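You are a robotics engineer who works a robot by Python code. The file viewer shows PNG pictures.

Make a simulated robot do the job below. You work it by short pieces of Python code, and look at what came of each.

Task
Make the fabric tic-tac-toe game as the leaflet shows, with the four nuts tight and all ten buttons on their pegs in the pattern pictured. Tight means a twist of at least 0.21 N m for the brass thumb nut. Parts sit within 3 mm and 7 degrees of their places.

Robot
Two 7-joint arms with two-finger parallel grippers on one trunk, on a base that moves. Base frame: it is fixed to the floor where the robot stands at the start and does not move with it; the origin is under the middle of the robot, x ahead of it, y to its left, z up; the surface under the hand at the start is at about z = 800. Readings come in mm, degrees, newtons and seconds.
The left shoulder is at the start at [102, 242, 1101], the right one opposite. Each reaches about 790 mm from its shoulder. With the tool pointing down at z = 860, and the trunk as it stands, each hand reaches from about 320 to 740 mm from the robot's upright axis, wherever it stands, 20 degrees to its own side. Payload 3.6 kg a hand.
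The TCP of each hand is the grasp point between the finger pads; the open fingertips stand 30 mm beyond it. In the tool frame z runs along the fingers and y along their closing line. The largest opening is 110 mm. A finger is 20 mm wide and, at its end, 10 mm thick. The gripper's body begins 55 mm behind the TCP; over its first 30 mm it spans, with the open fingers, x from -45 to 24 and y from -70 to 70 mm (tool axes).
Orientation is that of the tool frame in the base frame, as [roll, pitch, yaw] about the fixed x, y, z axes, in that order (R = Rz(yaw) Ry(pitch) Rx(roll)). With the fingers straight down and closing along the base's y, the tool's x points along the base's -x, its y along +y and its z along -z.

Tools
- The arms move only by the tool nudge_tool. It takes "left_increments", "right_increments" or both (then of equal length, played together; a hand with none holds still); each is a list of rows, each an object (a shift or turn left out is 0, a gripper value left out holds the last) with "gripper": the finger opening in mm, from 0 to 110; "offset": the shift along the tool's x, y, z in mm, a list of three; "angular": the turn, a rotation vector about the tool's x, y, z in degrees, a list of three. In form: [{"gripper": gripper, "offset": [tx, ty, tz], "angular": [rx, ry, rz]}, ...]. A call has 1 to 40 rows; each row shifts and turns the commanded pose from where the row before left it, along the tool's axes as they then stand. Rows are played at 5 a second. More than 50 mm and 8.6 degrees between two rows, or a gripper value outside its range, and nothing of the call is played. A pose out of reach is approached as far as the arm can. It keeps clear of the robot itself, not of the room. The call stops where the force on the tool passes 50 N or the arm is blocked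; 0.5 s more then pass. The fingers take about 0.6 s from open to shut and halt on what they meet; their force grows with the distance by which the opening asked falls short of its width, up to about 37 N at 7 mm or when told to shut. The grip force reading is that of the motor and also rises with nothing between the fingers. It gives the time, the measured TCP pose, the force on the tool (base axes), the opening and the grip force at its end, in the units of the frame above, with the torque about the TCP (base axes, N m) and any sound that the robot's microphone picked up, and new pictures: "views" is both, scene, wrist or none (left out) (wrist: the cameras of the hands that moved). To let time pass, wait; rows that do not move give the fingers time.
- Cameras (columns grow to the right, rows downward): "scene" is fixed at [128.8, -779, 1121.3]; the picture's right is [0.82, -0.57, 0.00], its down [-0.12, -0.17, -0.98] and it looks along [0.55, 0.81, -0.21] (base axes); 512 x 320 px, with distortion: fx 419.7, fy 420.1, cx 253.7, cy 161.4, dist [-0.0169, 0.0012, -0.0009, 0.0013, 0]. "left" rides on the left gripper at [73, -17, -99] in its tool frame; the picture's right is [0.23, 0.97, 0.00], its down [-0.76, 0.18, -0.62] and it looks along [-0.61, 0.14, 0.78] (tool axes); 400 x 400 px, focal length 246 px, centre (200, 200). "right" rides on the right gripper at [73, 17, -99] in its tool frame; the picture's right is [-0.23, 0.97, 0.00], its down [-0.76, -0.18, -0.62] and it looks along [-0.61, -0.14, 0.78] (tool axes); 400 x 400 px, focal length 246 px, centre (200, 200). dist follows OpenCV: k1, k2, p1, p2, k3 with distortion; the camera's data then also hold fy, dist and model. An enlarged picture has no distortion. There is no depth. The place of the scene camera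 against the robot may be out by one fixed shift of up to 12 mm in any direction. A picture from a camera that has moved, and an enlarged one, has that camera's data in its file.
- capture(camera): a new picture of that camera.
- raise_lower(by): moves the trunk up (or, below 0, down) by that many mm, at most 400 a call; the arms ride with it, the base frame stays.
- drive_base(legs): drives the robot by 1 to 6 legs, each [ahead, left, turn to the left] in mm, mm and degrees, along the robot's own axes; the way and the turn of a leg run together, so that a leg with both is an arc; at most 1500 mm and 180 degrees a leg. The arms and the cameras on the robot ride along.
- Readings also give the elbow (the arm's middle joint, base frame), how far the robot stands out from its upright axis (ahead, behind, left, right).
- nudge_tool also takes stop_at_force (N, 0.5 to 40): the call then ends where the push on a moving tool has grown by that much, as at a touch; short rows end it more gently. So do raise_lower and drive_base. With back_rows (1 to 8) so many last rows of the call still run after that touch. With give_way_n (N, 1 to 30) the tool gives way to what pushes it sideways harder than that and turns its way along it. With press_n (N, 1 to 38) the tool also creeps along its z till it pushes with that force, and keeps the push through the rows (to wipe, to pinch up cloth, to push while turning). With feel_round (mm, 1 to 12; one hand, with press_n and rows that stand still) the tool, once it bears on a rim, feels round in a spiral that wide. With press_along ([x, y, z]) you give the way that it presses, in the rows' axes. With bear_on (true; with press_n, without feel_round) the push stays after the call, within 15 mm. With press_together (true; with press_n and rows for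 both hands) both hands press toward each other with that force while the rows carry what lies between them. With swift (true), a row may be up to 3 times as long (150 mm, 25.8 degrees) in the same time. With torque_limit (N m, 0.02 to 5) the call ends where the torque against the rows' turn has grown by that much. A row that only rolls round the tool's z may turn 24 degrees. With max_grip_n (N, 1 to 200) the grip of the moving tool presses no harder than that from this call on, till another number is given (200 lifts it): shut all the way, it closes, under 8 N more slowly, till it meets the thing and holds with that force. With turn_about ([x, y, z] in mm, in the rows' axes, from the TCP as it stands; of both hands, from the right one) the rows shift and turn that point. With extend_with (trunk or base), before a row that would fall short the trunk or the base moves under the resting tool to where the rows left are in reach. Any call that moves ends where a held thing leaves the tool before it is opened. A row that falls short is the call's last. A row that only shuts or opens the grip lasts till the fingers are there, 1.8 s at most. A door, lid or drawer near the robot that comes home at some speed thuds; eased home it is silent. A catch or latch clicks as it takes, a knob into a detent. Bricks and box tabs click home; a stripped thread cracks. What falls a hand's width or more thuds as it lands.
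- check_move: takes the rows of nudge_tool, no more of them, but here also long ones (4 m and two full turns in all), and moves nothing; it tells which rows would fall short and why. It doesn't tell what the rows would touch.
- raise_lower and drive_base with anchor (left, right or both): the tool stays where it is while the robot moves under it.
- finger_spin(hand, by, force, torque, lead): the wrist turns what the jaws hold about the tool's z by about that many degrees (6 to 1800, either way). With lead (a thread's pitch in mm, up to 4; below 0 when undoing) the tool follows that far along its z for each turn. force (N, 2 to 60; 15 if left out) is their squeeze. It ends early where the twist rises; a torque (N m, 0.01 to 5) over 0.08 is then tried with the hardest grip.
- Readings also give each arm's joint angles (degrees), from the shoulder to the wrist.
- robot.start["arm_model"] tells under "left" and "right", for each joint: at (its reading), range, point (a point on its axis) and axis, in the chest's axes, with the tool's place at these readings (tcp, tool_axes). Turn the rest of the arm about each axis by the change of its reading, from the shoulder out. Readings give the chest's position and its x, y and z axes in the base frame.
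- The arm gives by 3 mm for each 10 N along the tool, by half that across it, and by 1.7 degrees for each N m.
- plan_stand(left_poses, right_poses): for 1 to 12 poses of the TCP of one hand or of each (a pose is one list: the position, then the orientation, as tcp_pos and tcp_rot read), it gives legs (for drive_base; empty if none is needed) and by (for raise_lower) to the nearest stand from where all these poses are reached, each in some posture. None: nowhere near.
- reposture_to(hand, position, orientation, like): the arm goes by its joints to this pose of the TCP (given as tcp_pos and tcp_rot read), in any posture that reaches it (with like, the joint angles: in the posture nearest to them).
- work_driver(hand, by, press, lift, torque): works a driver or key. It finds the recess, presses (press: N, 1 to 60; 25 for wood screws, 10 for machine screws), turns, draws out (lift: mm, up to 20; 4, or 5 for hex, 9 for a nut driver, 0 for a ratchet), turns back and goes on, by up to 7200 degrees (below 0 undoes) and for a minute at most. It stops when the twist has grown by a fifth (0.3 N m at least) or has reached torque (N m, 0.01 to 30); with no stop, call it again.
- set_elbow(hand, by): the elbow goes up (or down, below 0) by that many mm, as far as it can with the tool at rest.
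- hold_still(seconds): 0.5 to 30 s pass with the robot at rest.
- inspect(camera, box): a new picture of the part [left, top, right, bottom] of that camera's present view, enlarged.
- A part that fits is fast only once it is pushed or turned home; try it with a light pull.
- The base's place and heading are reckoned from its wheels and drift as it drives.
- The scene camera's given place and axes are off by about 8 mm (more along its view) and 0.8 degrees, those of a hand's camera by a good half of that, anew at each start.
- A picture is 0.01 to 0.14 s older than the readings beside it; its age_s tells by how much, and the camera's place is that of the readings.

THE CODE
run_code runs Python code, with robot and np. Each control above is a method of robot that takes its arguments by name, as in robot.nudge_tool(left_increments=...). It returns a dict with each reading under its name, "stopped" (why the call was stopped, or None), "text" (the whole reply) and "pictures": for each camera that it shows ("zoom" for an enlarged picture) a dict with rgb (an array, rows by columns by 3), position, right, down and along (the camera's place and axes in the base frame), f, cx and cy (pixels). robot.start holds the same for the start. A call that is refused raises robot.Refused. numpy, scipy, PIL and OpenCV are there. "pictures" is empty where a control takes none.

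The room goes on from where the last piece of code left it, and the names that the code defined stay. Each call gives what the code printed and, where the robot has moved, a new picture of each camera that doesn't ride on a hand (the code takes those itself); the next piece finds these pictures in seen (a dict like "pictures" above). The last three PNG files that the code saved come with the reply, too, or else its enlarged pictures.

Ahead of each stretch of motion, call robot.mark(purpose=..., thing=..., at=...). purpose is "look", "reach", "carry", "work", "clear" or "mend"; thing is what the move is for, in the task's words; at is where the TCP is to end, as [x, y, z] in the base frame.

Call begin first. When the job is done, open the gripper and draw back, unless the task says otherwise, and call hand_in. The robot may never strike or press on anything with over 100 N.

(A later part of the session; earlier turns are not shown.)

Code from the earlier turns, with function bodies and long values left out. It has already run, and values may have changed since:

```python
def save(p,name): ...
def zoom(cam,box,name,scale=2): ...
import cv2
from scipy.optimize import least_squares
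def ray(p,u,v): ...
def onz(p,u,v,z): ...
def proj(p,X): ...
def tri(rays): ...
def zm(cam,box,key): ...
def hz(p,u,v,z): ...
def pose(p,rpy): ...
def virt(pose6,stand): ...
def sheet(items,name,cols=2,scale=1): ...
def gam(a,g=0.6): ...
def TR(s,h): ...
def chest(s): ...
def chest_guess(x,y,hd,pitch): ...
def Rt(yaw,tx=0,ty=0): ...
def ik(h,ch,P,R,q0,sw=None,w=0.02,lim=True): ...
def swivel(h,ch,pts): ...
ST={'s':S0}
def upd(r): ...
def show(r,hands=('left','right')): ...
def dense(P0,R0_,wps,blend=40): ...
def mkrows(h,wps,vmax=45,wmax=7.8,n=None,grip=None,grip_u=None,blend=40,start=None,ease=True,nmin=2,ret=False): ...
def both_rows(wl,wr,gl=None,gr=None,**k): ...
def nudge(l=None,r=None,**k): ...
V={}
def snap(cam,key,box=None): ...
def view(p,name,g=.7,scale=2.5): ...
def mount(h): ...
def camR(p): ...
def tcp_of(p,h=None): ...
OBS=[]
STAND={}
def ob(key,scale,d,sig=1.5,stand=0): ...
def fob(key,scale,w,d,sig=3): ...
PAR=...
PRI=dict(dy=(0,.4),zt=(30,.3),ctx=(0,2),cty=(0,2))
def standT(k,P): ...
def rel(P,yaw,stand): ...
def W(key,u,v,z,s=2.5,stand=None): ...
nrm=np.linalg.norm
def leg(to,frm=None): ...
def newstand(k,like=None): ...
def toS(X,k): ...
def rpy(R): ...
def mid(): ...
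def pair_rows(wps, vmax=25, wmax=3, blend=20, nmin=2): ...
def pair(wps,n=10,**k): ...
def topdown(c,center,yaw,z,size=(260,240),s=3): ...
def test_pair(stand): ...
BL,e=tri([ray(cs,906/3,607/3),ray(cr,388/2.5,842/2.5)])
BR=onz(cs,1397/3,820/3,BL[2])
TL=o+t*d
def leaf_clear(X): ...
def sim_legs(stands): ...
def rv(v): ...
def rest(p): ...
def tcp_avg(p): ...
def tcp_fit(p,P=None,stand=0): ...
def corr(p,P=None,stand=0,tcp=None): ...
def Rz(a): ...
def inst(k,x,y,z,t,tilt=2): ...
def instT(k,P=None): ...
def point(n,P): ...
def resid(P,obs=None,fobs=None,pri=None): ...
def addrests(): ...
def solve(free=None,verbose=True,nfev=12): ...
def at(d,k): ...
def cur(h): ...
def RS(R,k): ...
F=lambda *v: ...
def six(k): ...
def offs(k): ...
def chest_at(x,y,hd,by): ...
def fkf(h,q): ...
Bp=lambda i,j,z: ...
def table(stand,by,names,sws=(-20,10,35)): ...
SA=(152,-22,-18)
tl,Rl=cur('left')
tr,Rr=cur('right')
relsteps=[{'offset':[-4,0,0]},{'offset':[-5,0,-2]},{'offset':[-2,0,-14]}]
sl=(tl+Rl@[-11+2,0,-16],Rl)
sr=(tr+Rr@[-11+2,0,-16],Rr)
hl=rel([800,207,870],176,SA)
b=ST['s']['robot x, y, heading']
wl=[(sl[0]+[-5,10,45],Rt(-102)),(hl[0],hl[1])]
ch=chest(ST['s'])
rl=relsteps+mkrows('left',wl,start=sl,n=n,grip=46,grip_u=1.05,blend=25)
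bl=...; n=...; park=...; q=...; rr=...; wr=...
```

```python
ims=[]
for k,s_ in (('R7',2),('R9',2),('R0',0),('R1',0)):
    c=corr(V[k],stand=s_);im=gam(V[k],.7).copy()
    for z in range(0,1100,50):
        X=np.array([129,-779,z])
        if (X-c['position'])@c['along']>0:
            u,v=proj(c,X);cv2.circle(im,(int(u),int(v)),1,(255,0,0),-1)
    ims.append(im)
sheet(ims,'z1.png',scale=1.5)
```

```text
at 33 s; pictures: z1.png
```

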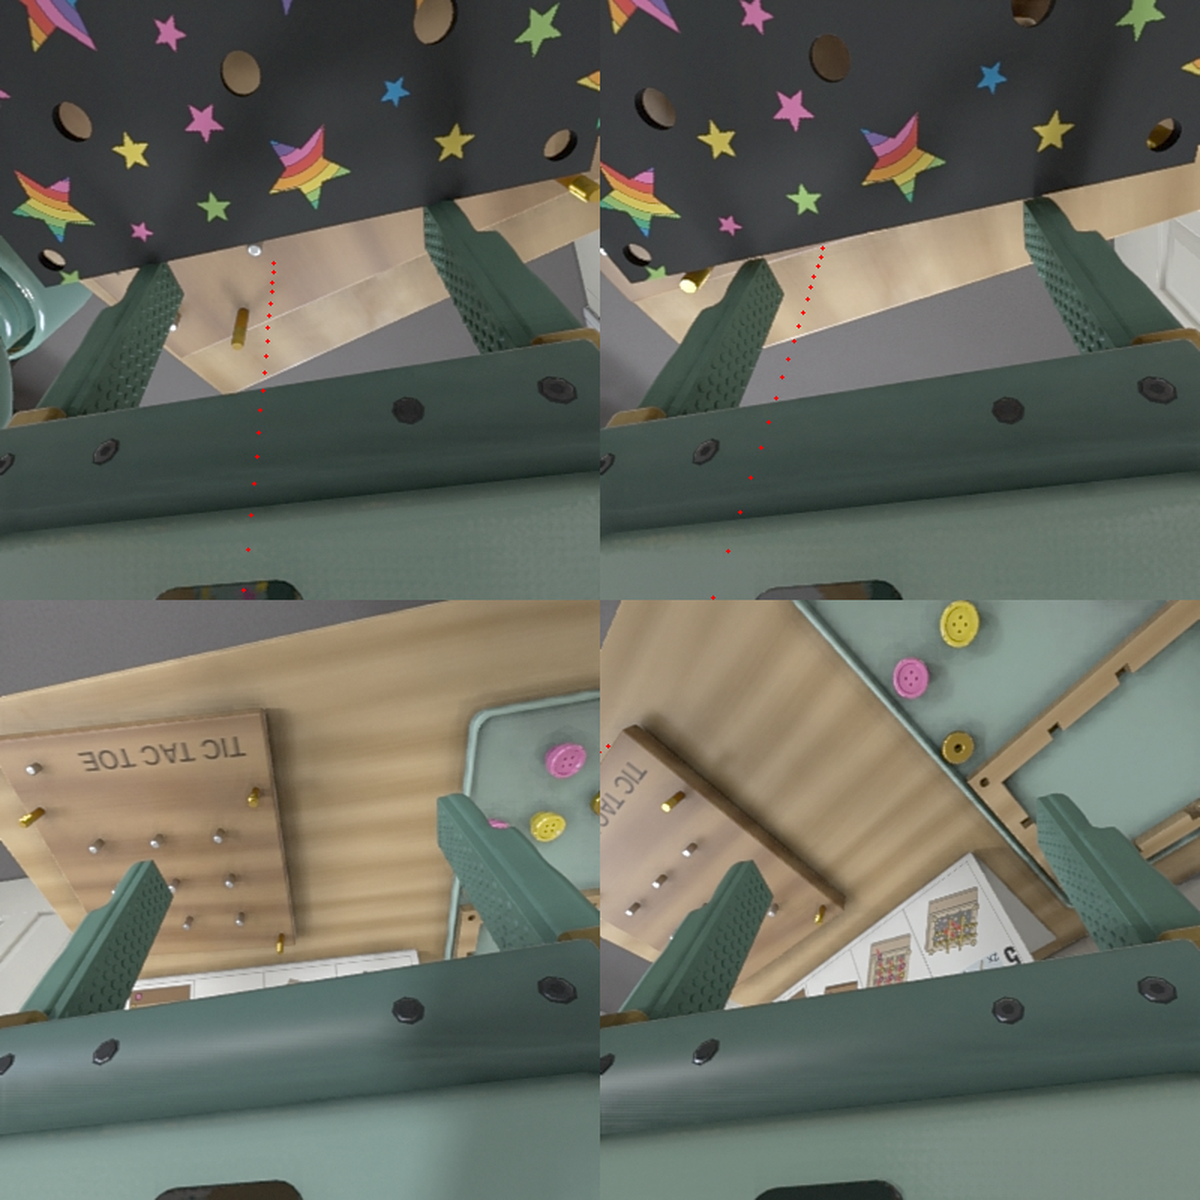

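```python
park=np.array([b[0],b[1],0])+Rz(b[2])@[230,-480,540]
wr=[(sr[0]+[-15,-15,38],Rr),(np.array([380,-700,850]),Rt(85)),(park,Rt(85))];bl=[25,160]
n=len(mkrows('right',wr,start=sr,blend=bl,vmax=49))
rr=relsteps+mkrows('right',wr,start=sr,n=n,blend=bl,vmax=49)
rl=relsteps+mkrows('left',wl,start=sl,n=n,grip=46,grip_u=1.05,blend=25)
t=robot.check_move(left_increments=rl,right_increments=rr)['text'];print(t)
robot.mark(purpose='clear',thing='fabric',at=hl[0].tolist())
if t.startswith('every'):
    r=nudge(rl,rr);show(r)
    view(snap('scene','S13',[195,190,435,320]),'z1.png',.6,2)
```

```text
every row is in reach
t 38.1 stopped None base [-101.6, -252.2, -8.1] out [595.0, 326.0, 592.0, 616.0] chest [40.2, -271.3, 977.4]
  left [495.9, 81.7, 870.9] [-179.5, -0.1, -174.0] F [-0.2, -0.1, 0.4] T [-0.02, 0.02, 0.0] w 45.9 0.1 
     q [125.5, 71.6, -88.7, 100.4, 142.1, -127.3, 89.2] elb [254.7, 233.4, 999.9]
  right [60.9, -756.3, 536.1] [179.9, -0.2, 85.4] F [-1.1, -0.1, 0.3] T [-0.03, -0.01, -0.03] w 100.0 0.1 
     q [86.0, 103.7, -129.4, 120.8, -141.9, 38.7, -65.8] elb [-73.2, -808.7, 975.6]
  ["left joints allow a turn about the tool's z of: [290.0, -90.0]", "right joints allow a turn about the tool's z of: [250.0, -120.0]"]
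at 38 s; pictures: scene, z1.png
```

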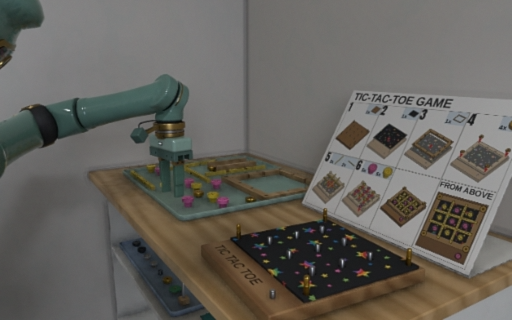

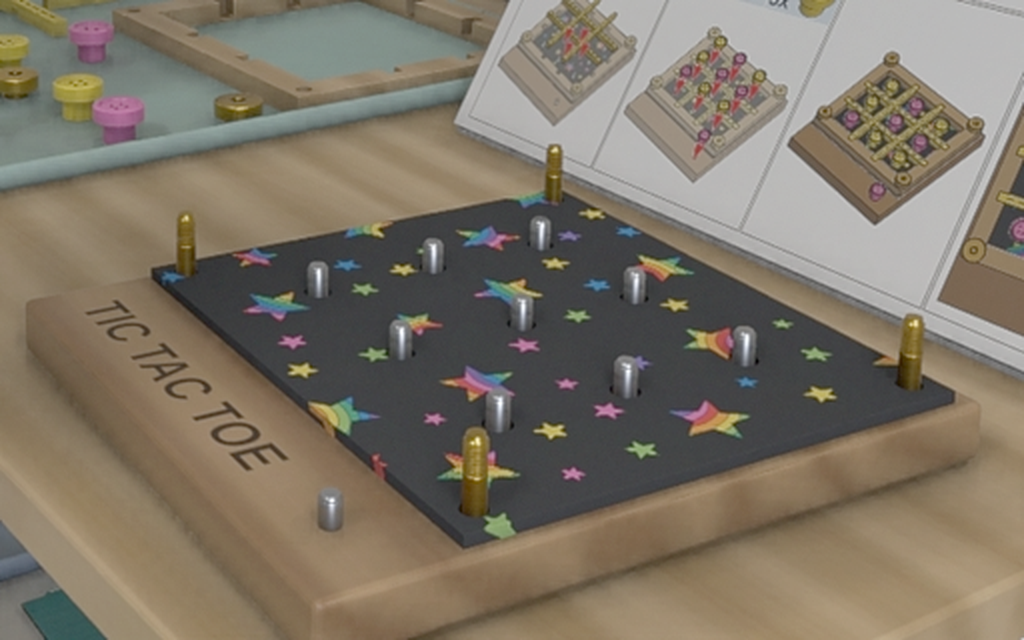

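```python
robot.mark(purpose='reach',thing='frame',at=[800,207,842])
r=upd(robot.raise_lower(by=60));show(r)
SA=(146,-18,-18)
if not r['stopped']:
    r=upd(robot.drive_base(legs=[leg(SA)]));show(r)
    view(snap('left','L14'),'z1.png',.7,2.5)
```

```text
t 39.4 stopped None base [-101.5, -252.2, -8.1] out [598.0, 326.0, 581.0, 615.0] chest [13.9, -266.9, 1035.3]
  left [497.5, 81.3, 927.7] [-179.5, -0.4, -174.2] F [0.3, 0.1, -0.4] T [-0.02, 0.01, 0.0] w 45.9 0.0 
     q [116.3, 66.8, -84.3, 93.3, 140.9, -128.8, 87.6] elb [252.5, 224.6, 1052.3]
  right [61.1, -755.7, 594.5] [179.8, -0.7, 85.3] F [-0.2, 0.1, 0.0] T [0.0, -0.04, -0.01] w 100.0 0.0 
     q [35.5, 98.7, -85.8, 119.3, -139.4, 33.0, -56.4] elb [-51.1, -817.9, 1045.2]
t 42.6 stopped None base [150.6, -16.1, -18.1] out [597.0, 296.0, 582.0, 615.0] chest [259.6, -48.8, 1034.6]
  left [796.7, 210.3, 928.6] [-179.4, -0.2, 176.0] F [-0.4, -0.3, -0.1] T [-0.03, 0.0, -0.02] w 45.9 0.0 
     q [116.4, 66.9, -84.2, 93.3, 140.9, -128.9, 87.7] elb [577.0, 391.2, 1055.3]
  right [221.4, -539.9, 596.5] [-179.9, -0.5, 75.4] F [0.2, -0.5, 0.0] T [0.0, -0.03, -0.03] w 100.0 0.1 
     q [35.6, 98.6, -85.7, 119.4, -139.7, 33.7, -56.5] elb [99.9, -579.6, 1051.2]
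at 43 s; pictures: scene, z1.png
```

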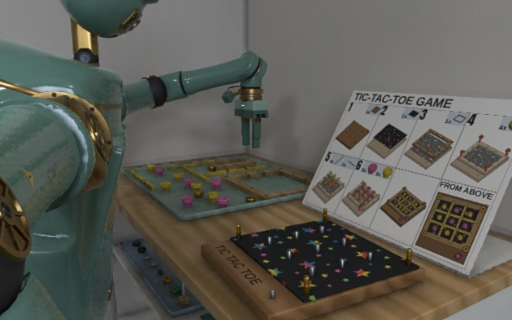

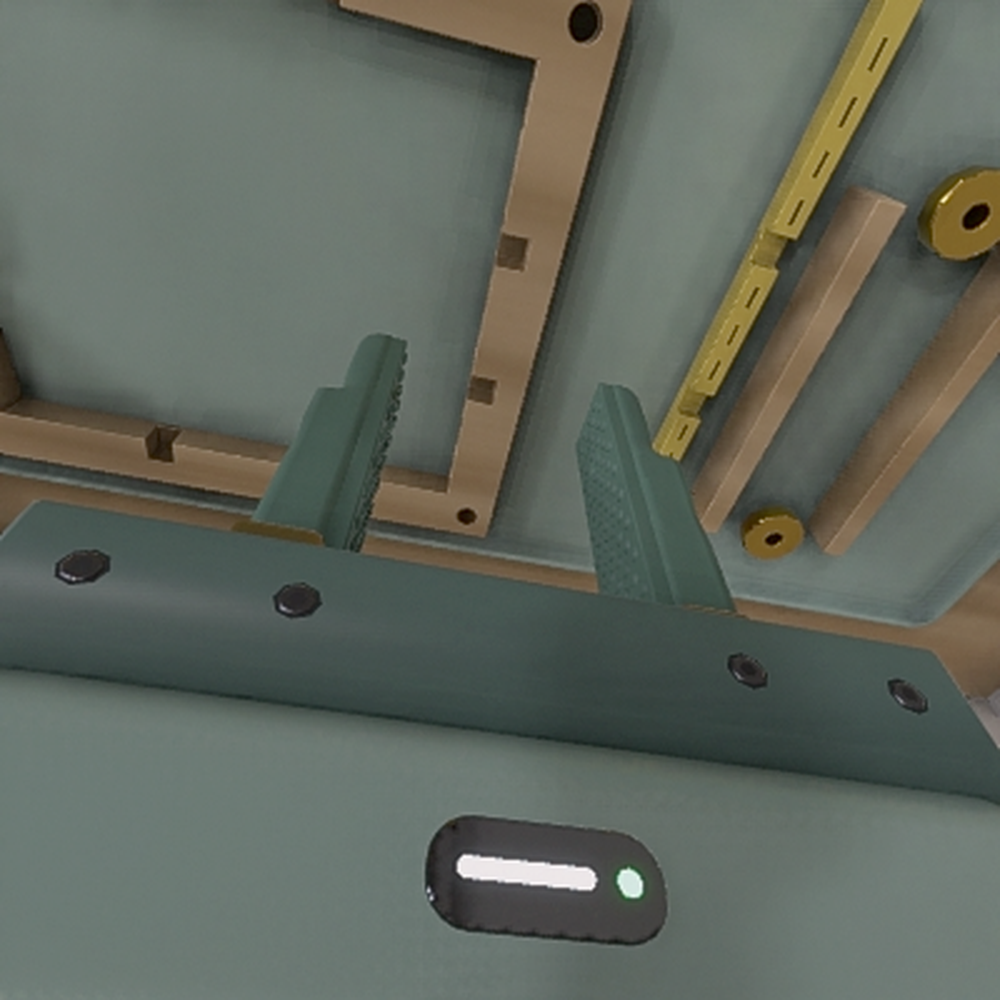

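```python
sheet([gam(snap('left','L14a',[170,0,290,120]),.7),gam(snap('left','L14b',[130,110,250,230]),.7)],'z1.png',scale=2)
sheet([gam(snap('left','L14c',[280,0,400,120]),.7),gam(snap('left','L14d',[250,110,370,230]),.7)],'z2.png',scale=2)
view(snap('scene','S14',[180,150,270,190]),'z3.png',.7,2)
```

```text
at 43 s; pictures: z1.png, z2.png, z3.png
```

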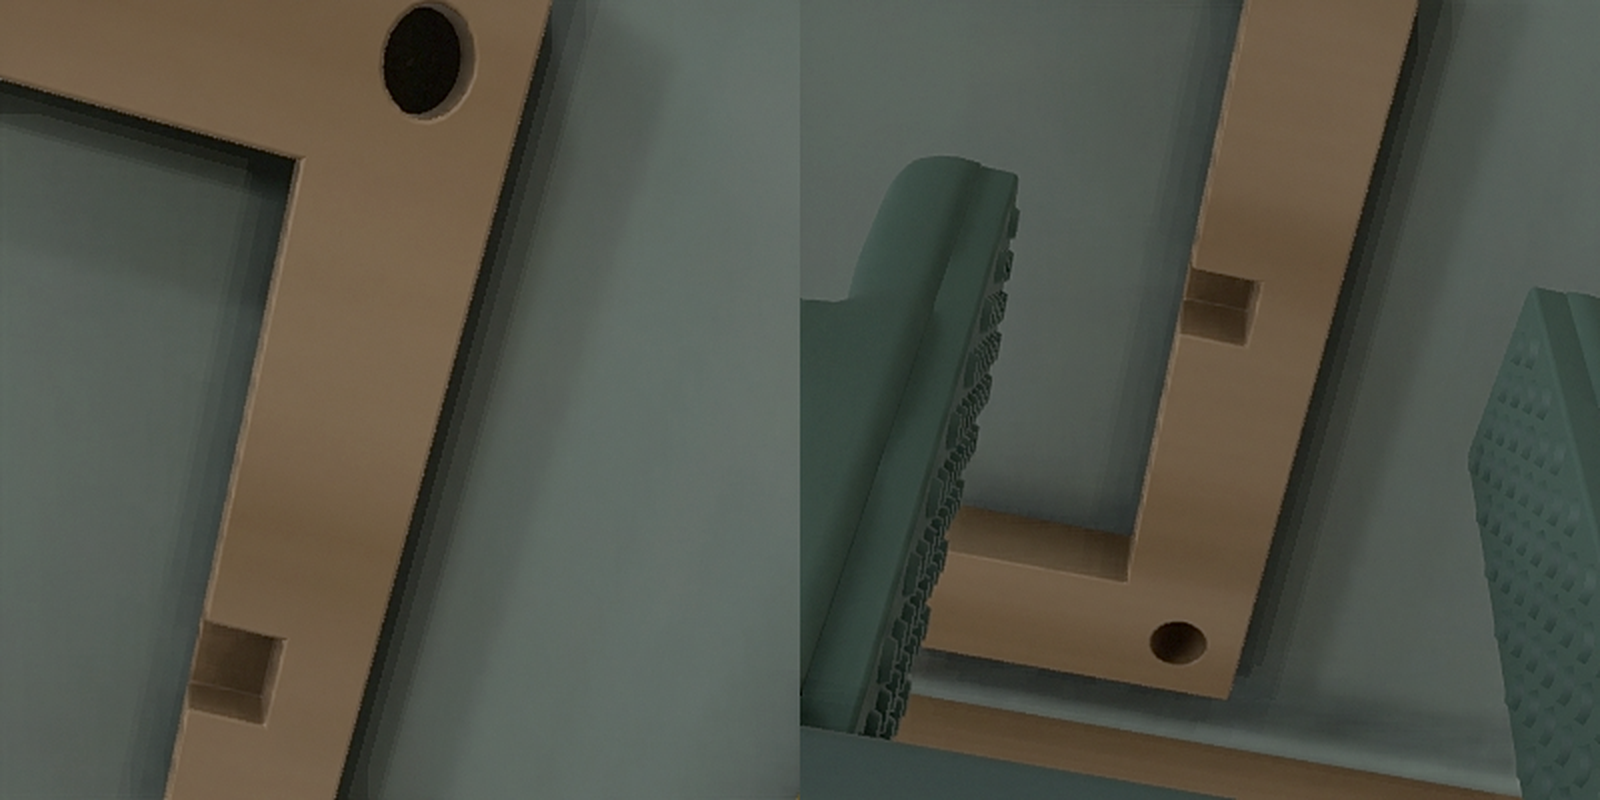

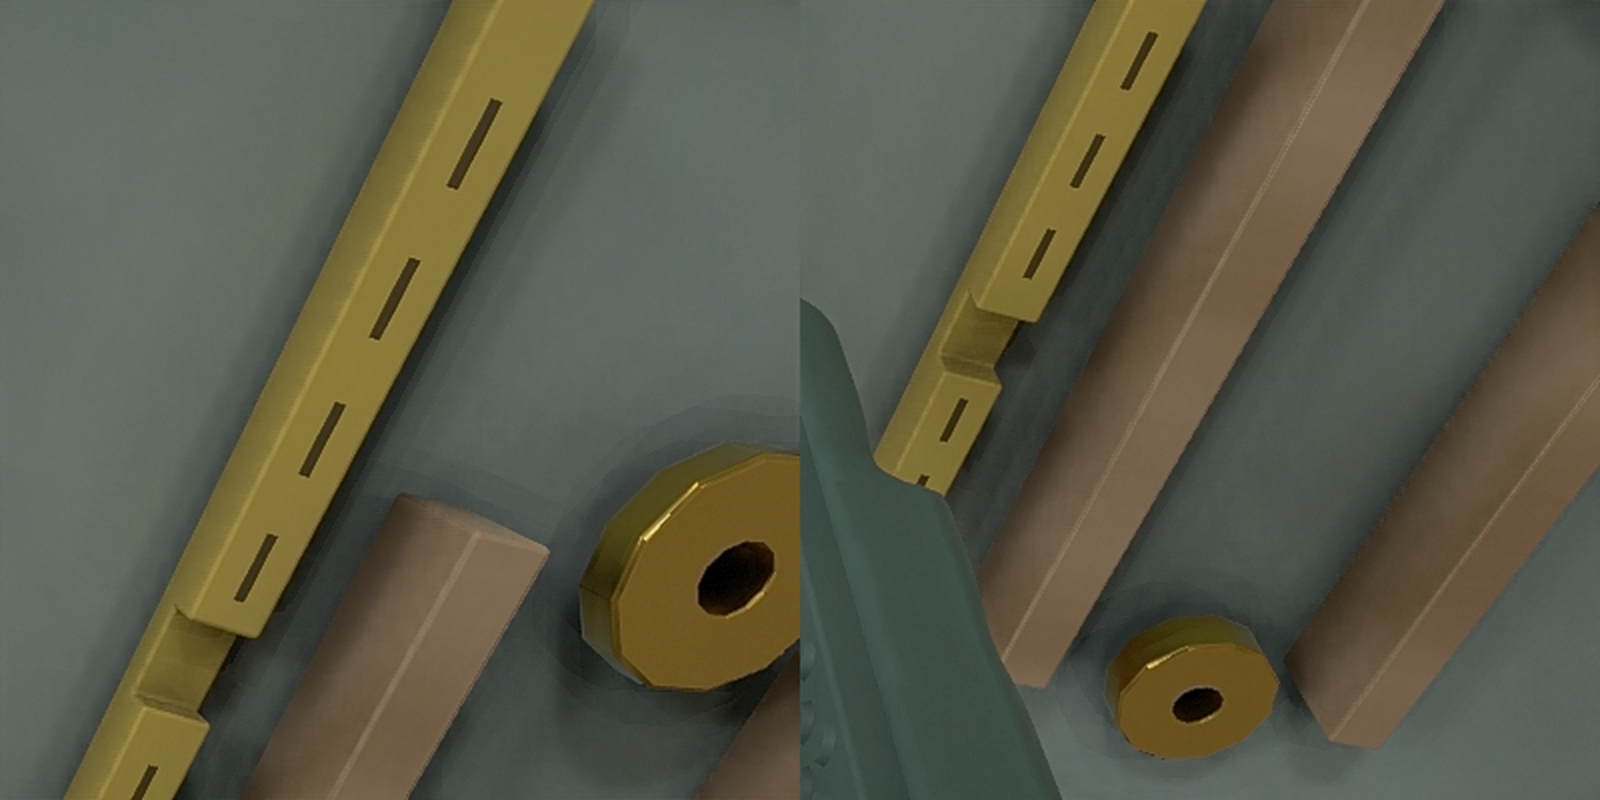

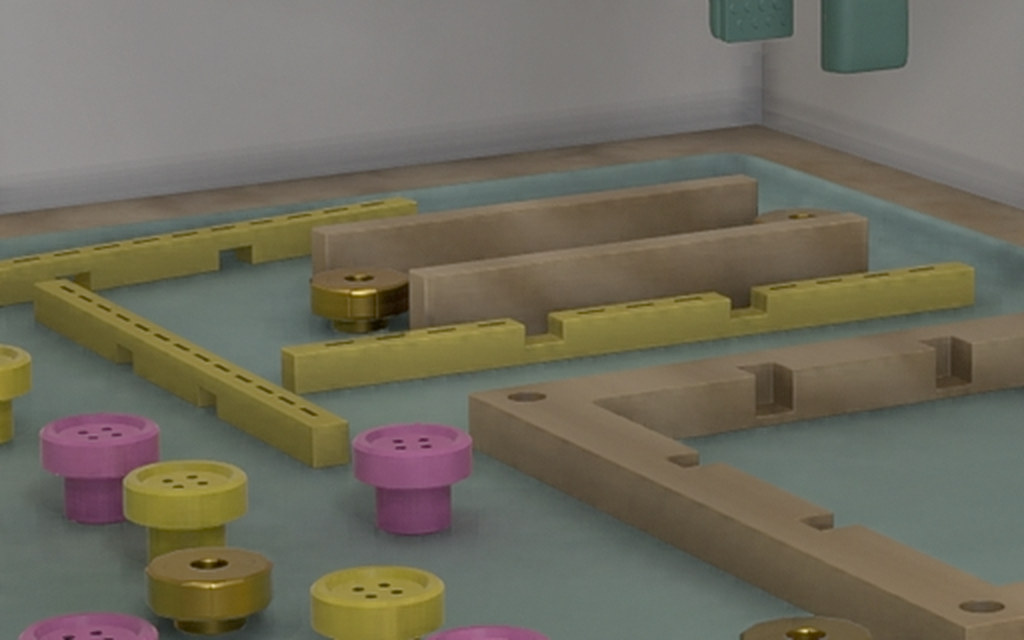

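```python
newstand(3);PAR.update(N3x=752,N3y=350,N4x=897,N4y=346)
ob('L14a',2,dict(fNL=(428,61)),1.5,stand=3);ob('L14b',2,dict(fFL=(379,643)),1.5,stand=3)
ob('L14c',2,dict(N3=(736,579)),1.5,stand=3);ob('L14d',2,dict(N4=(397,705)),1.5,stand=3)
ob('S14',2,dict(N3=(360,277),N4=(800,216),fNL=(527,397),fNR=(982,606),N1=(209,564),P4=(412,444),P2=(100,433),Y3=(185,482),Y2=(377,591)),1.5)
fob('L14b',2,45.9,{(1,-1):(219,174),(1,1):(735,287),(-1,1):(668,463)},3)
solve()
print('N3',point('N3',PAR),'N4',point('N4',PAR))
Fc=np.array([PAR['fx'],PAR['fy'],PAR['zf']]);inF=lambda X:np.round(Rz(-PAR['ft'])@(X-Fc),1)
print('notch',[inF(W('L14a',*q,PAR['zf'],2)) for q in [(205,620),(287,638),(265,724),(302,158)]],[inF(W('L14b',*q,PAR['zf'],2)) for q in [(393,267),(461,281),(446,345),(328,581),(428,698)]])
cs=corr(V['S14'])
def height(c,X,u,v):
    o,d=ray(c,u,v);t=((X[:2]-o[:2])@d[:2])/(d[:2]@d[:2]);return (o+t*d)[2]
X=W('S14',470,396,PAR['zf'],2);print('frame corner',inF(X),'bottom',height(cs,X,470/2,442/2))
X=W('S14',753,369,PAR['zf'],2);print('notch floor',inF(X),height(cs,X,755/2,411/2))
for z in (817,818,819,820): print(z,'strip B',W('S14',296,353,z,2),W('L14c',194,619,z,2),W('L14c',260,637,z,2),W('S14',525,322,z,2))
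```

```text
bx=574.51(0.68) by=-310.72(0.75) bt=-7.84(0.09) sa=91.38(0.21) sb=103.39(0.21) pa=53.60(0.13) pb=61.64(0.16) zs=855.25(0.75) zp=841.28(0.76) fx=806.81(0.56) fy=103.78(0.42) ft=-3.75(0.09) zf=820.34(0.75) cx=822.85(0.66) cy=342.84(0.63) ct=-3.86(0.10) cz=833.04(0.77) ctx=0.11(0.12) cty=0.01(0.12) mg=10.87(0.06) zB=826.12(0.72) zN=820.46(0.77) wx=9.85(0.06) dy=0.94(0.15) zt=29.90(0.31) left0=1.83(0.26) left1=3.92(0.37) left2=-7.57(0.63) left3=-0.20(0.11) left4=-0.30(0.08) left5=-0.33(0.06) right0=2.96(0.25) right1=-1.95(0.36) right2=-0.10(0.59) right3=0.14(0.12) right4=-0.12(0.08) right5=0.32(0.05) scene0=-5.89(1.42) scene1=4.80(0.91) scene2=9.00(2.24) scene3=-0.24(0.04) scene4=0.54(0.08) scene5=0.14(0.05) p10x=432.60(0.84) p10y=-376.84(1.01) p10z=836.23(0.89) leftf=0.06(0.20) rightf=0.02(0.20) scenef=0.35(0.22) S1x=-2.34(0.94) S1y=-1.75(0.85) S1t=-0.04(0.12) S1z=0.31(0.51) S2x=2.12(0.75) S2y=-1.06(0.79) S2t=-0.50(0.09) S2z=0.48(0.45) I7x=591.94(0.67) I7y=-246.38(0.69) I7z=882.18(0.71) I7t=-23.56(0.10) I7a=0.14(0.09) I7b=-0.23(0.07) I8x=578.79(0.70) I8y=-298.19(0.75) I8z=860.10(0.75) I8t=-12.15(0.10) I8a=0.01(0.11) I8b=-0.01(0.08) I11x=576.20(0.69) I11y=-309.73(0.76) I11z=862.54(0.74) I11t=-7.83(0.09) I11a=-0.15(0.10) I11b=-0.24(0.08) S3x=0.48(1.04) S3y=-8.25(0.98) S3t=-0.43(0.17) S3z=0.19(0.57)
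rms 0.49543961620150934 []
N3 [751.9 349.6 820.5] N4 [895.5 344.6 820.5]
notch [array([-32.4,  92.6,   0. ]), array([-32.5, 103.2,   0. ]), array([-21.6, 103. ,   0. ]), array([-80.6,  92.6,   0. ])] [array([21.3, 92.9,  0. ]), array([ 21.3, 103. ,   0. ]), array([ 32.2, 103. ,   0. ]), array([80.4, 93.1,  0. ]), array([102.2, 114.7,   0. ])]
frame corner [-103.3  111.     0. ] bottom 808.6056565409888
notch floor [-29.8  98.3   0. ] 809.3940481090415
817 strip B [703.7 297.  817. ] [767.2 288.6 817. ] [767.9 297.7 817. ] [770.  292.2 817. ]
818 strip B [701.7 293.4 818. ] [767.  288.1 818. ] [767.7 297.2 818. ] [767.9 288.7 818. ]
819 strip B [699.8 289.8 819. ] [766.8 287.7 819. ] [767.5 296.8 819. ] [765.7 285.1 819. ]
820 strip B [697.9 286.2 820. ] [766.6 287.3 820. ] [767.3 296.3 820. ] [763.6 281.5 820. ]
at 43 s; pictures: none, as the robot has not moved
```

```python
K=3
def Rw(yaw,k=None,tx=0,ty=0): return standT(K if k is None else k,PAR)[0].T@Rt(yaw,tx,ty)
def go(wps,check=True,extra=None,pre=None,**k):
    nk={a:k.pop(a) for a in list(k) if a in ('stop_at_force','max_grip_n','press_n','give_way_n','back_rows','feel_round','torque_limit')}
    rows=(pre or [])+mkrows('left',wps,**k)+(extra or [])
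    if check:
        t=robot.check_move(left_increments=rows)['text']
        if not t.startswith('every'): print('NOT MOVED:',t);return None
    r=nudge(rows,**nk);show(r,('left',));return r
g=toS(Fc+Rz(PAR['ft'])@[-27,PAR['sb'],0],3);g[2]=840.2-PAR['S3z'];print(g)
robot.mark(purpose='reach',thing='frame',at=g.tolist())
r=go([(g+[0,0,30],Rw(PAR['ft']+180)),(g,)],vmax=24,blend=15)
t,R=cur('left');print(t-g,rpy(R))
view(snap('left','L15',[100,0,320,220]),'z1.png',.7,2)
view(snap('scene','S15',[205,150,295,200]),'z2.png',.7,2)
```

```text
[784.5 218.4 840. ]
t 44.7 stopped None base [150.4, -16.2, -18.1] out [586.0, 296.0, 592.0, 615.0] chest [259.2, -49.0, 1034.6]
  left [785.1, 218.3, 839.8] [-179.8, -0.1, 176.5] F [-0.9, 0.0, 0.0] T [0.02, 0.03, 0.01] w 45.9 0.0 
     q [103.1, 71.1, -83.2, 99.0, 125.5, -112.3, 79.2] elb [564.0, 405.7, 1021.3]
  ["left joints allow a turn about the tool's z of: [280.0, -90.0]"]
[ 0.9  0.8 -0.3] [-179.79, -0.01, 176.58]
at 45 s; pictures: scene, z1.png, z2.png
```

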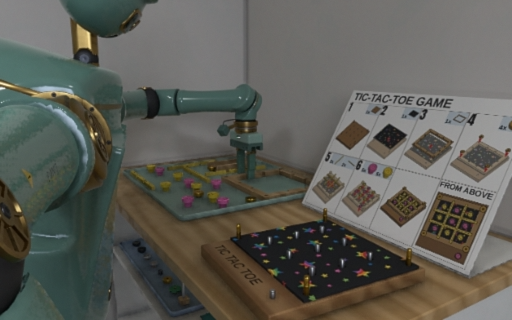

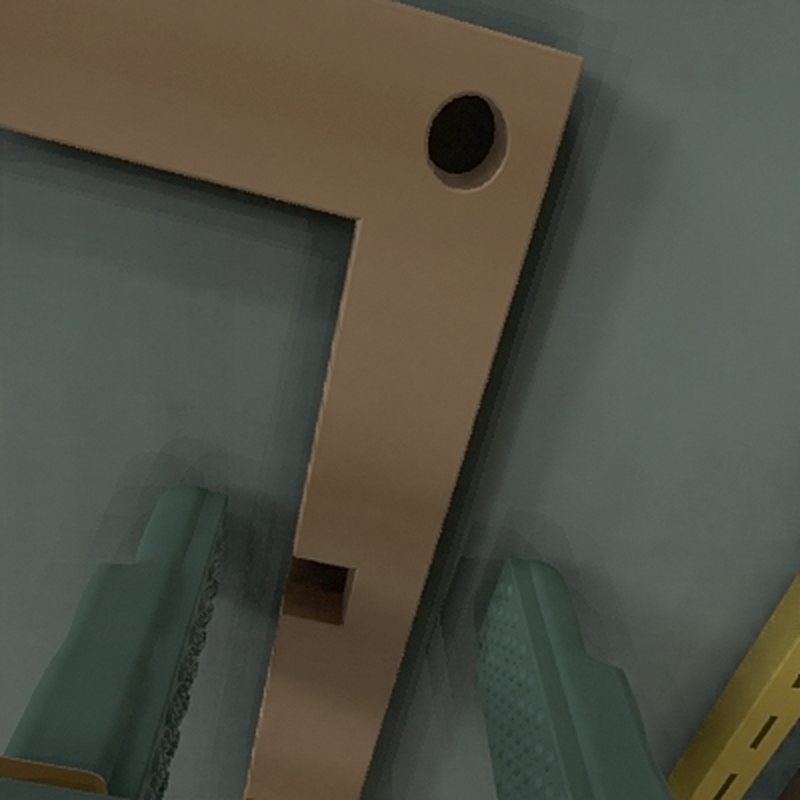

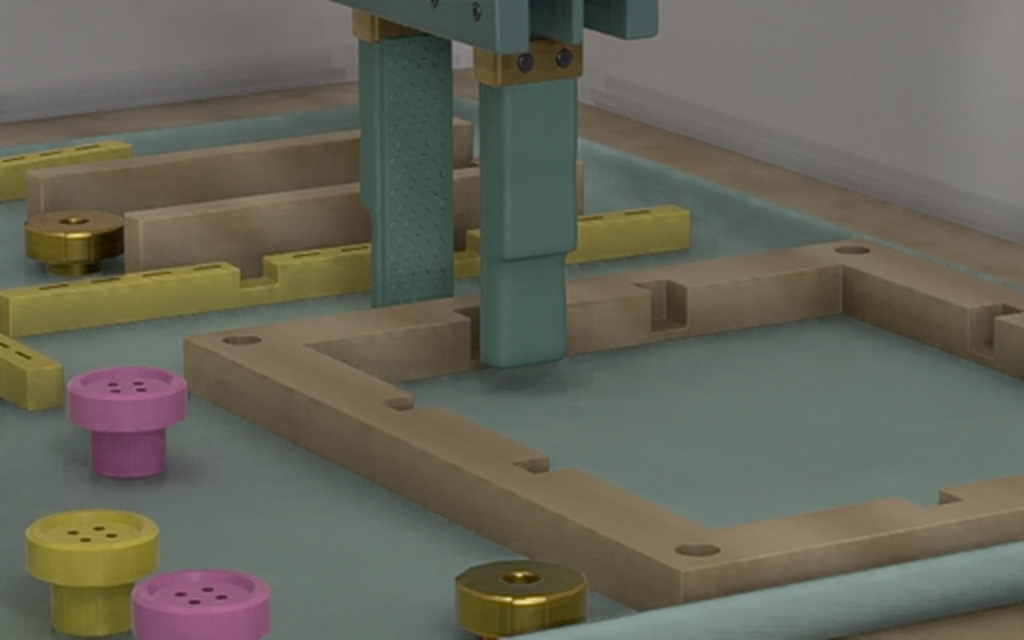

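```python
ob('L15',2,dict(fNL=(467,141)),1.5,stand=3)
def quick(keys,free):
    addrests();obs=[o for o in OBS if o[0] in keys or STAND[o[0]]==K];ks=list(free)
    for o in obs:
        p=V[o[0]]
        if p['cam']!='scene': ks+=[rest(p)+'_%d'%i for i in range(6)]
    ks=list(dict.fromkeys(ks));pri=[k for k in ks if k in PRI]
    s=least_squares(lambda x:resid({**PAR,**dict(zip(ks,x))},obs,[],pri),[PAR[k] for k in ks],loss='soft_l1',f_scale=2,x_scale='jac',max_nfev=15)
    PAR.update(zip(ks,s.x));sd=np.sqrt(np.diag(np.linalg.pinv(s.jac.T@s.jac)))
    print(' '.join('%s=%.2f(%.2f)'%(k,PAR[k],e) for k,e in zip(ks,sd) if '_' not in k))
    print('rms',round(s.fun.std(),2),[(o[0],o[1],np.round(s.fun[2*i:2*i+2],1).tolist()) for i,o in enumerate(obs) if np.abs(s.fun[2*i:2*i+2]).max()>2.2])
SK=lambda k:['S%d%s'%(k,a) for a in 'xytz']
quick(['L15'],SK(3))
t,R=tcp_fit(V['L15'],stand=3);print('tcp in frame',inF(t),t)
cs=corr(V['S15'])
for x in (-10,10): print(proj(cs,t+R@[x,-23-8,30])*2,proj(cs,t+R@[x,-23-1,30])*2)
```

```text
S3x=0.46(0.66) S3y=-7.42(0.59) S3t=-0.56(0.11) S3z=0.04(0.50)
rms 0.36 []
tcp in frame [-25.7 104.8  19.4] [788.  210.1 839.8]
[566.4 366.4] [552.  360.4]
[497.3 377. ] [483.1 370.9]
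at 45 s; pictures: none, as the robot has not moved
```

```python
r=nudge([{'offset':[0,-1.0,1.6],'gripper':26},{'gripper':0},{'offset':[0,0,0]}]);show(r,('left',))
p=snap('left','L16',[100,0,320,220]);s1=snap('scene','S16',[200,135,330,215])
robot.mark(purpose='carry',thing='frame',at=[562,-200,870])
if 17<r['left_gripper_width']<23:
    t,R=cur('left');r=go([(t+[0,0,30],),(t+[-25,0,52],)],vmax=18,blend=15)
    sheet([gam(p,.7),gam(snap('left','L17',[100,0,320,220]),.7)],'z1.png',scale=2)
    sheet([gam(s1,.7),gam(snap('scene','S17',[200,135,330,215]),.7)],'z2.png',cols=1,scale=2)
```

```text
t 45.6 stopped None base [150.4, -16.2, -18.1] out [587.0, 296.0, 592.0, 615.0] chest [259.4, -48.8, 1035.3]
  left [785.2, 217.9, 840.9] [-179.8, 0.1, 176.6] F [0.4, 1.8, 2.1] T [-0.02, 0.01, -0.05] w 21.5 37.1 
     q [103.0, 70.9, -83.2, 99.0, 125.3, -112.2, 79.3] elb [561.0, 408.1, 1020.1]
  ["left joints allow a turn about the tool's z of: [260.0, -90.0]"]
t 47.0 stopped None base [150.4, -16.2, -18.1] out [560.0, 296.0, 599.0, 615.0] chest [259.6, -48.8, 1035.2]
  left [760.5, 218.1, 889.7] [179.9, 0.0, 176.5] F [0.2, -0.1, -2.1] T [0.19, 0.06, 0.01] w 21.5 37.0 
     q [110.3, 73.7, -83.0, 104.8, 135.0, -122.2, 88.3] elb [553.8, 416.0, 1037.8]
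  ["left joints allow a turn about the tool's z of: [290.0, -90.0]"]
at 47 s; pictures: scene, z1.png, z2.png
```

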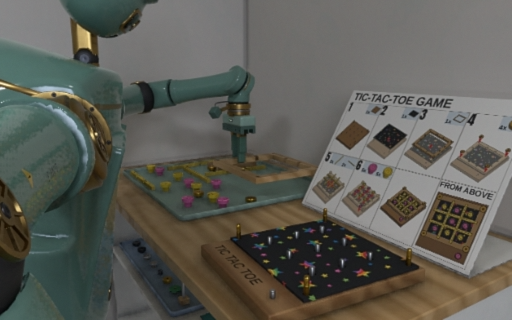

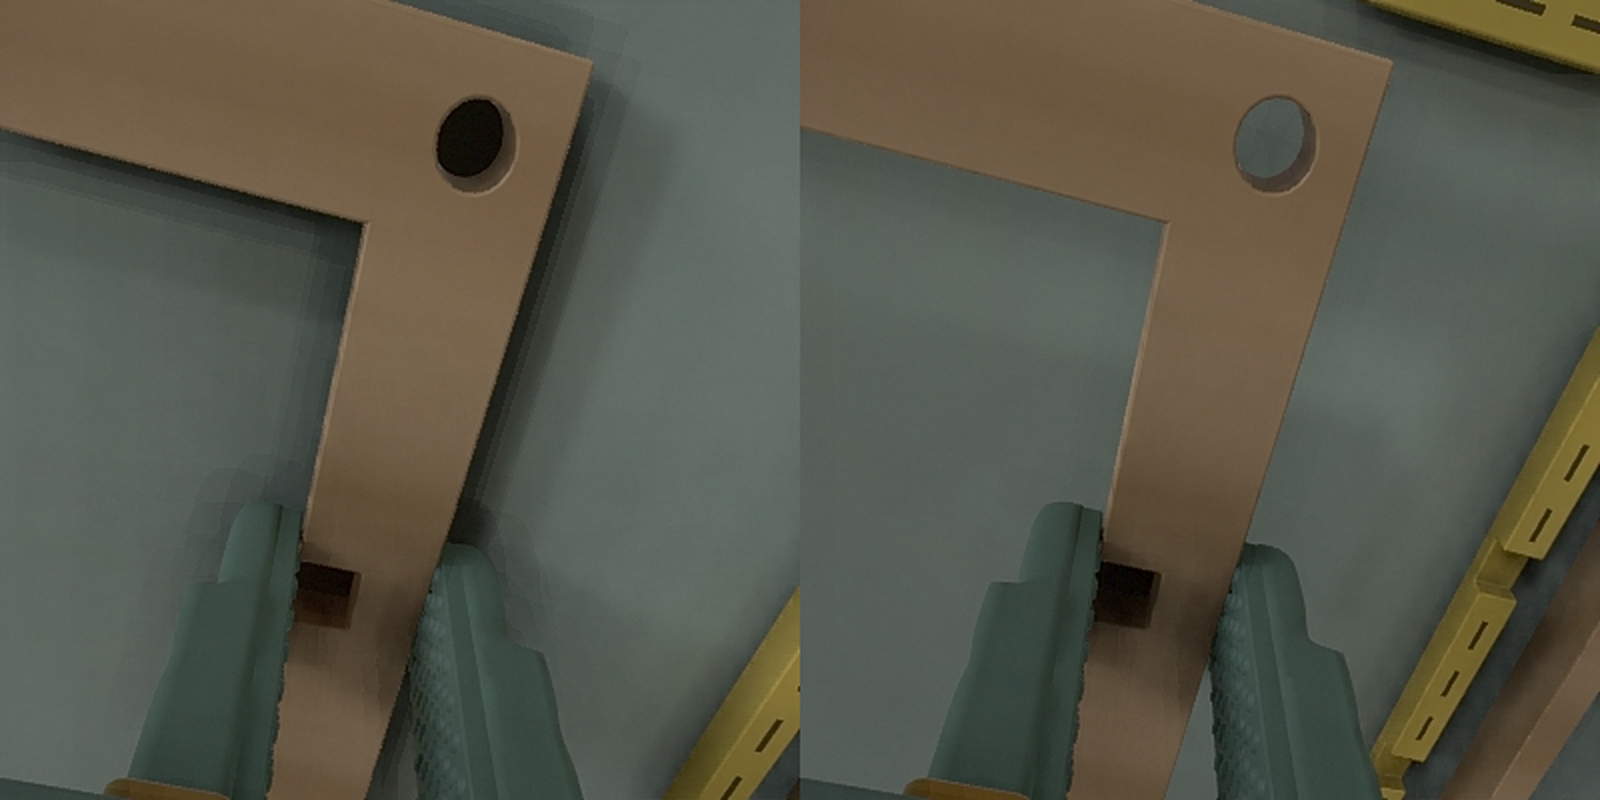

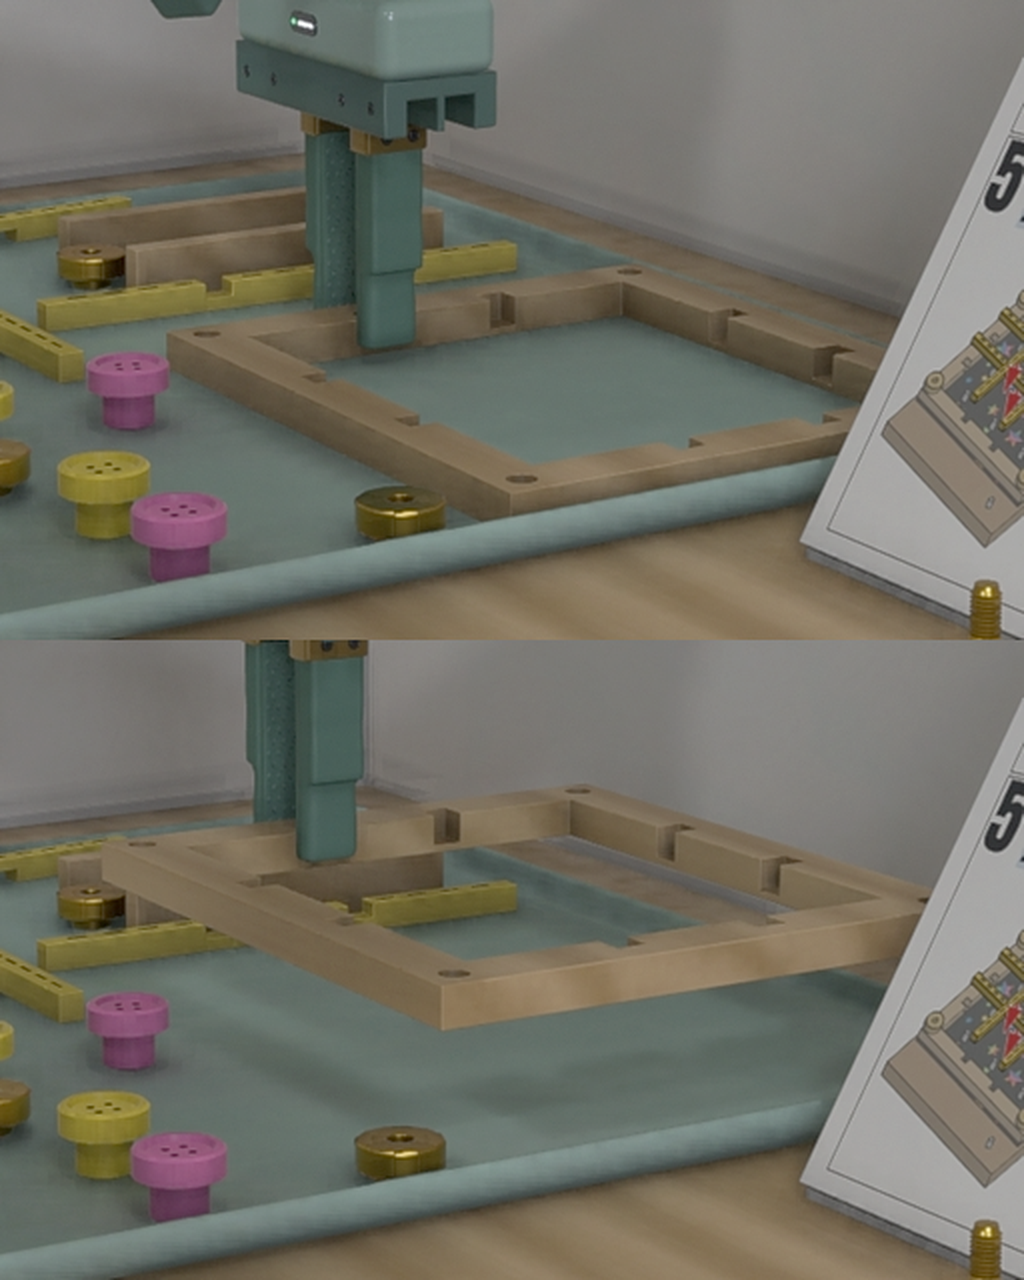

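```python
Bp=lambda i,j,z: np.array([PAR['bx'],PAR['by'],z])+Rz(PAR['bt'])@[i,j,0]
t,R=cur('left')
tg=toS(Bp(-25.7,PAR['sb'],893),3)
wps=[(np.array([648,195,905]),Rw(175)),(np.array([625,20,905]),Rw(173)),(tg+[0,0,12],Rw(PAR['bt']+180)),(tg,)]
rows,poses=mkrows('left',wps,vmax=40,blend=[70,80,10],ret=True)
print(len(rows),min(leaf_clear(P+Rr_@[-128,-218,30]) for P,Rr_ in poses),min(leaf_clear(P+Rr_@[-128,11,30]) for P,Rr_ in poses))
r=go(wps,vmax=40,blend=[70,80,10])
if r:
    sheet([gam(snap('left','L18a',[150,0,310,160]),.7),gam(snap('left','L18b',[0,0,200,200]),.7)],'z1.png',scale=2)
    sheet([gam(snap('scene','S18a',[215,190,343,270]),.6),gam(snap('scene','S18b',[290,205,426,290]),.6)],'z2.png',cols=1,scale=2)
```

```text
Traceback (most recent call last):
  File "code57", line 7, in <module>
    print(len(rows),min(leaf_clear(P+Rr_@[-128,-218,30]) for P,Rr_ in poses),min(leaf_clear(P+Rr_@[-128,11,30]) for P,Rr_ in poses))
                    ~~~^^^^^^^^^^^^^^^^^^^^^^^^^^^^^^^^^^^^^^^^^^^^^^^^^^^^^
  File "code57", line 7, in <genexpr>
    print(len(rows),min(leaf_clear(P+Rr_@[-128,-218,30]) for P,Rr_ in poses),min(leaf_clear(P+Rr_@[-128,11,30]) for P,Rr_ in poses))
                        ~~~~~~~~~~^^^^^^^^^^^^^^^^^^^^^^
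  File "code33", line 7, in leaf_clear
    X=np.array(X);s=(X-BL)@u;f=(X-BL)@nn-(X[2]-BL[2])*((TL-BL)@nn)/(TL[2]-BL[2])
                    ~~~~~~^~
ValueError: matmul: Input operand 1 does not have enough dimensions (has 0, gufunc core with signature (n?,k),(k,m?)->(n?,m?) requires 1)
at 47 s; pictures: none, as the robot has not moved
```

```python
LU=(BR-BL)/nrm(BR-BL);LN=np.array([-LU[1],LU[0],0])
def leaf_clear(X):
    X=np.array(X);s=(X-BL)@LU;f=(X-BL)@LN-(X[2]-BL[2])*((TL-BL)@LN)/(TL[2]-BL[2])
    return np.hypot(max(-s,0),max(-f,0))
cl=min(leaf_clear(P+Rr_@[-128,y_,30]) for P,Rr_ in poses for y_ in (-218,-100,11));print(len(rows),cl)
if cl>25:
    r=go(wps,vmax=40,blend=[70,80,10])
    if r:
        sheet([gam(snap('left','L18a',[150,0,310,160]),.7),gam(snap('left','L18b',[0,0,200,200]),.7)],'z1.png',scale=2)
        sheet([gam(snap('scene','S18a',[215,190,343,270]),.6),gam(snap('scene','S18b',[290,205,426,290]),.6)],'z2.png',cols=1,scale=2)
```

```text
15 34.583268196338146
t 50.5 stopped None base [150.4, -16.1, -18.1] out [515.0, 296.0, 307.0, 615.0] chest [260.3, -47.5, 1035.0]
  left [562.7, -196.0, 893.7] [179.6, 0.4, 173.5] F [-1.1, 10.1, 3.5] T [0.21, -0.1, 0.43] w 21.6 37.2 
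     q [118.3, 5.4, -90.0, 100.0, 134.8, -109.1, 141.2] elb [648.5, 77.7, 1084.4]
  ["left joints allow a turn about the tool's z of: [350.0, -70.0]"]
at 50 s; pictures: scene, z1.png, z2.png
```

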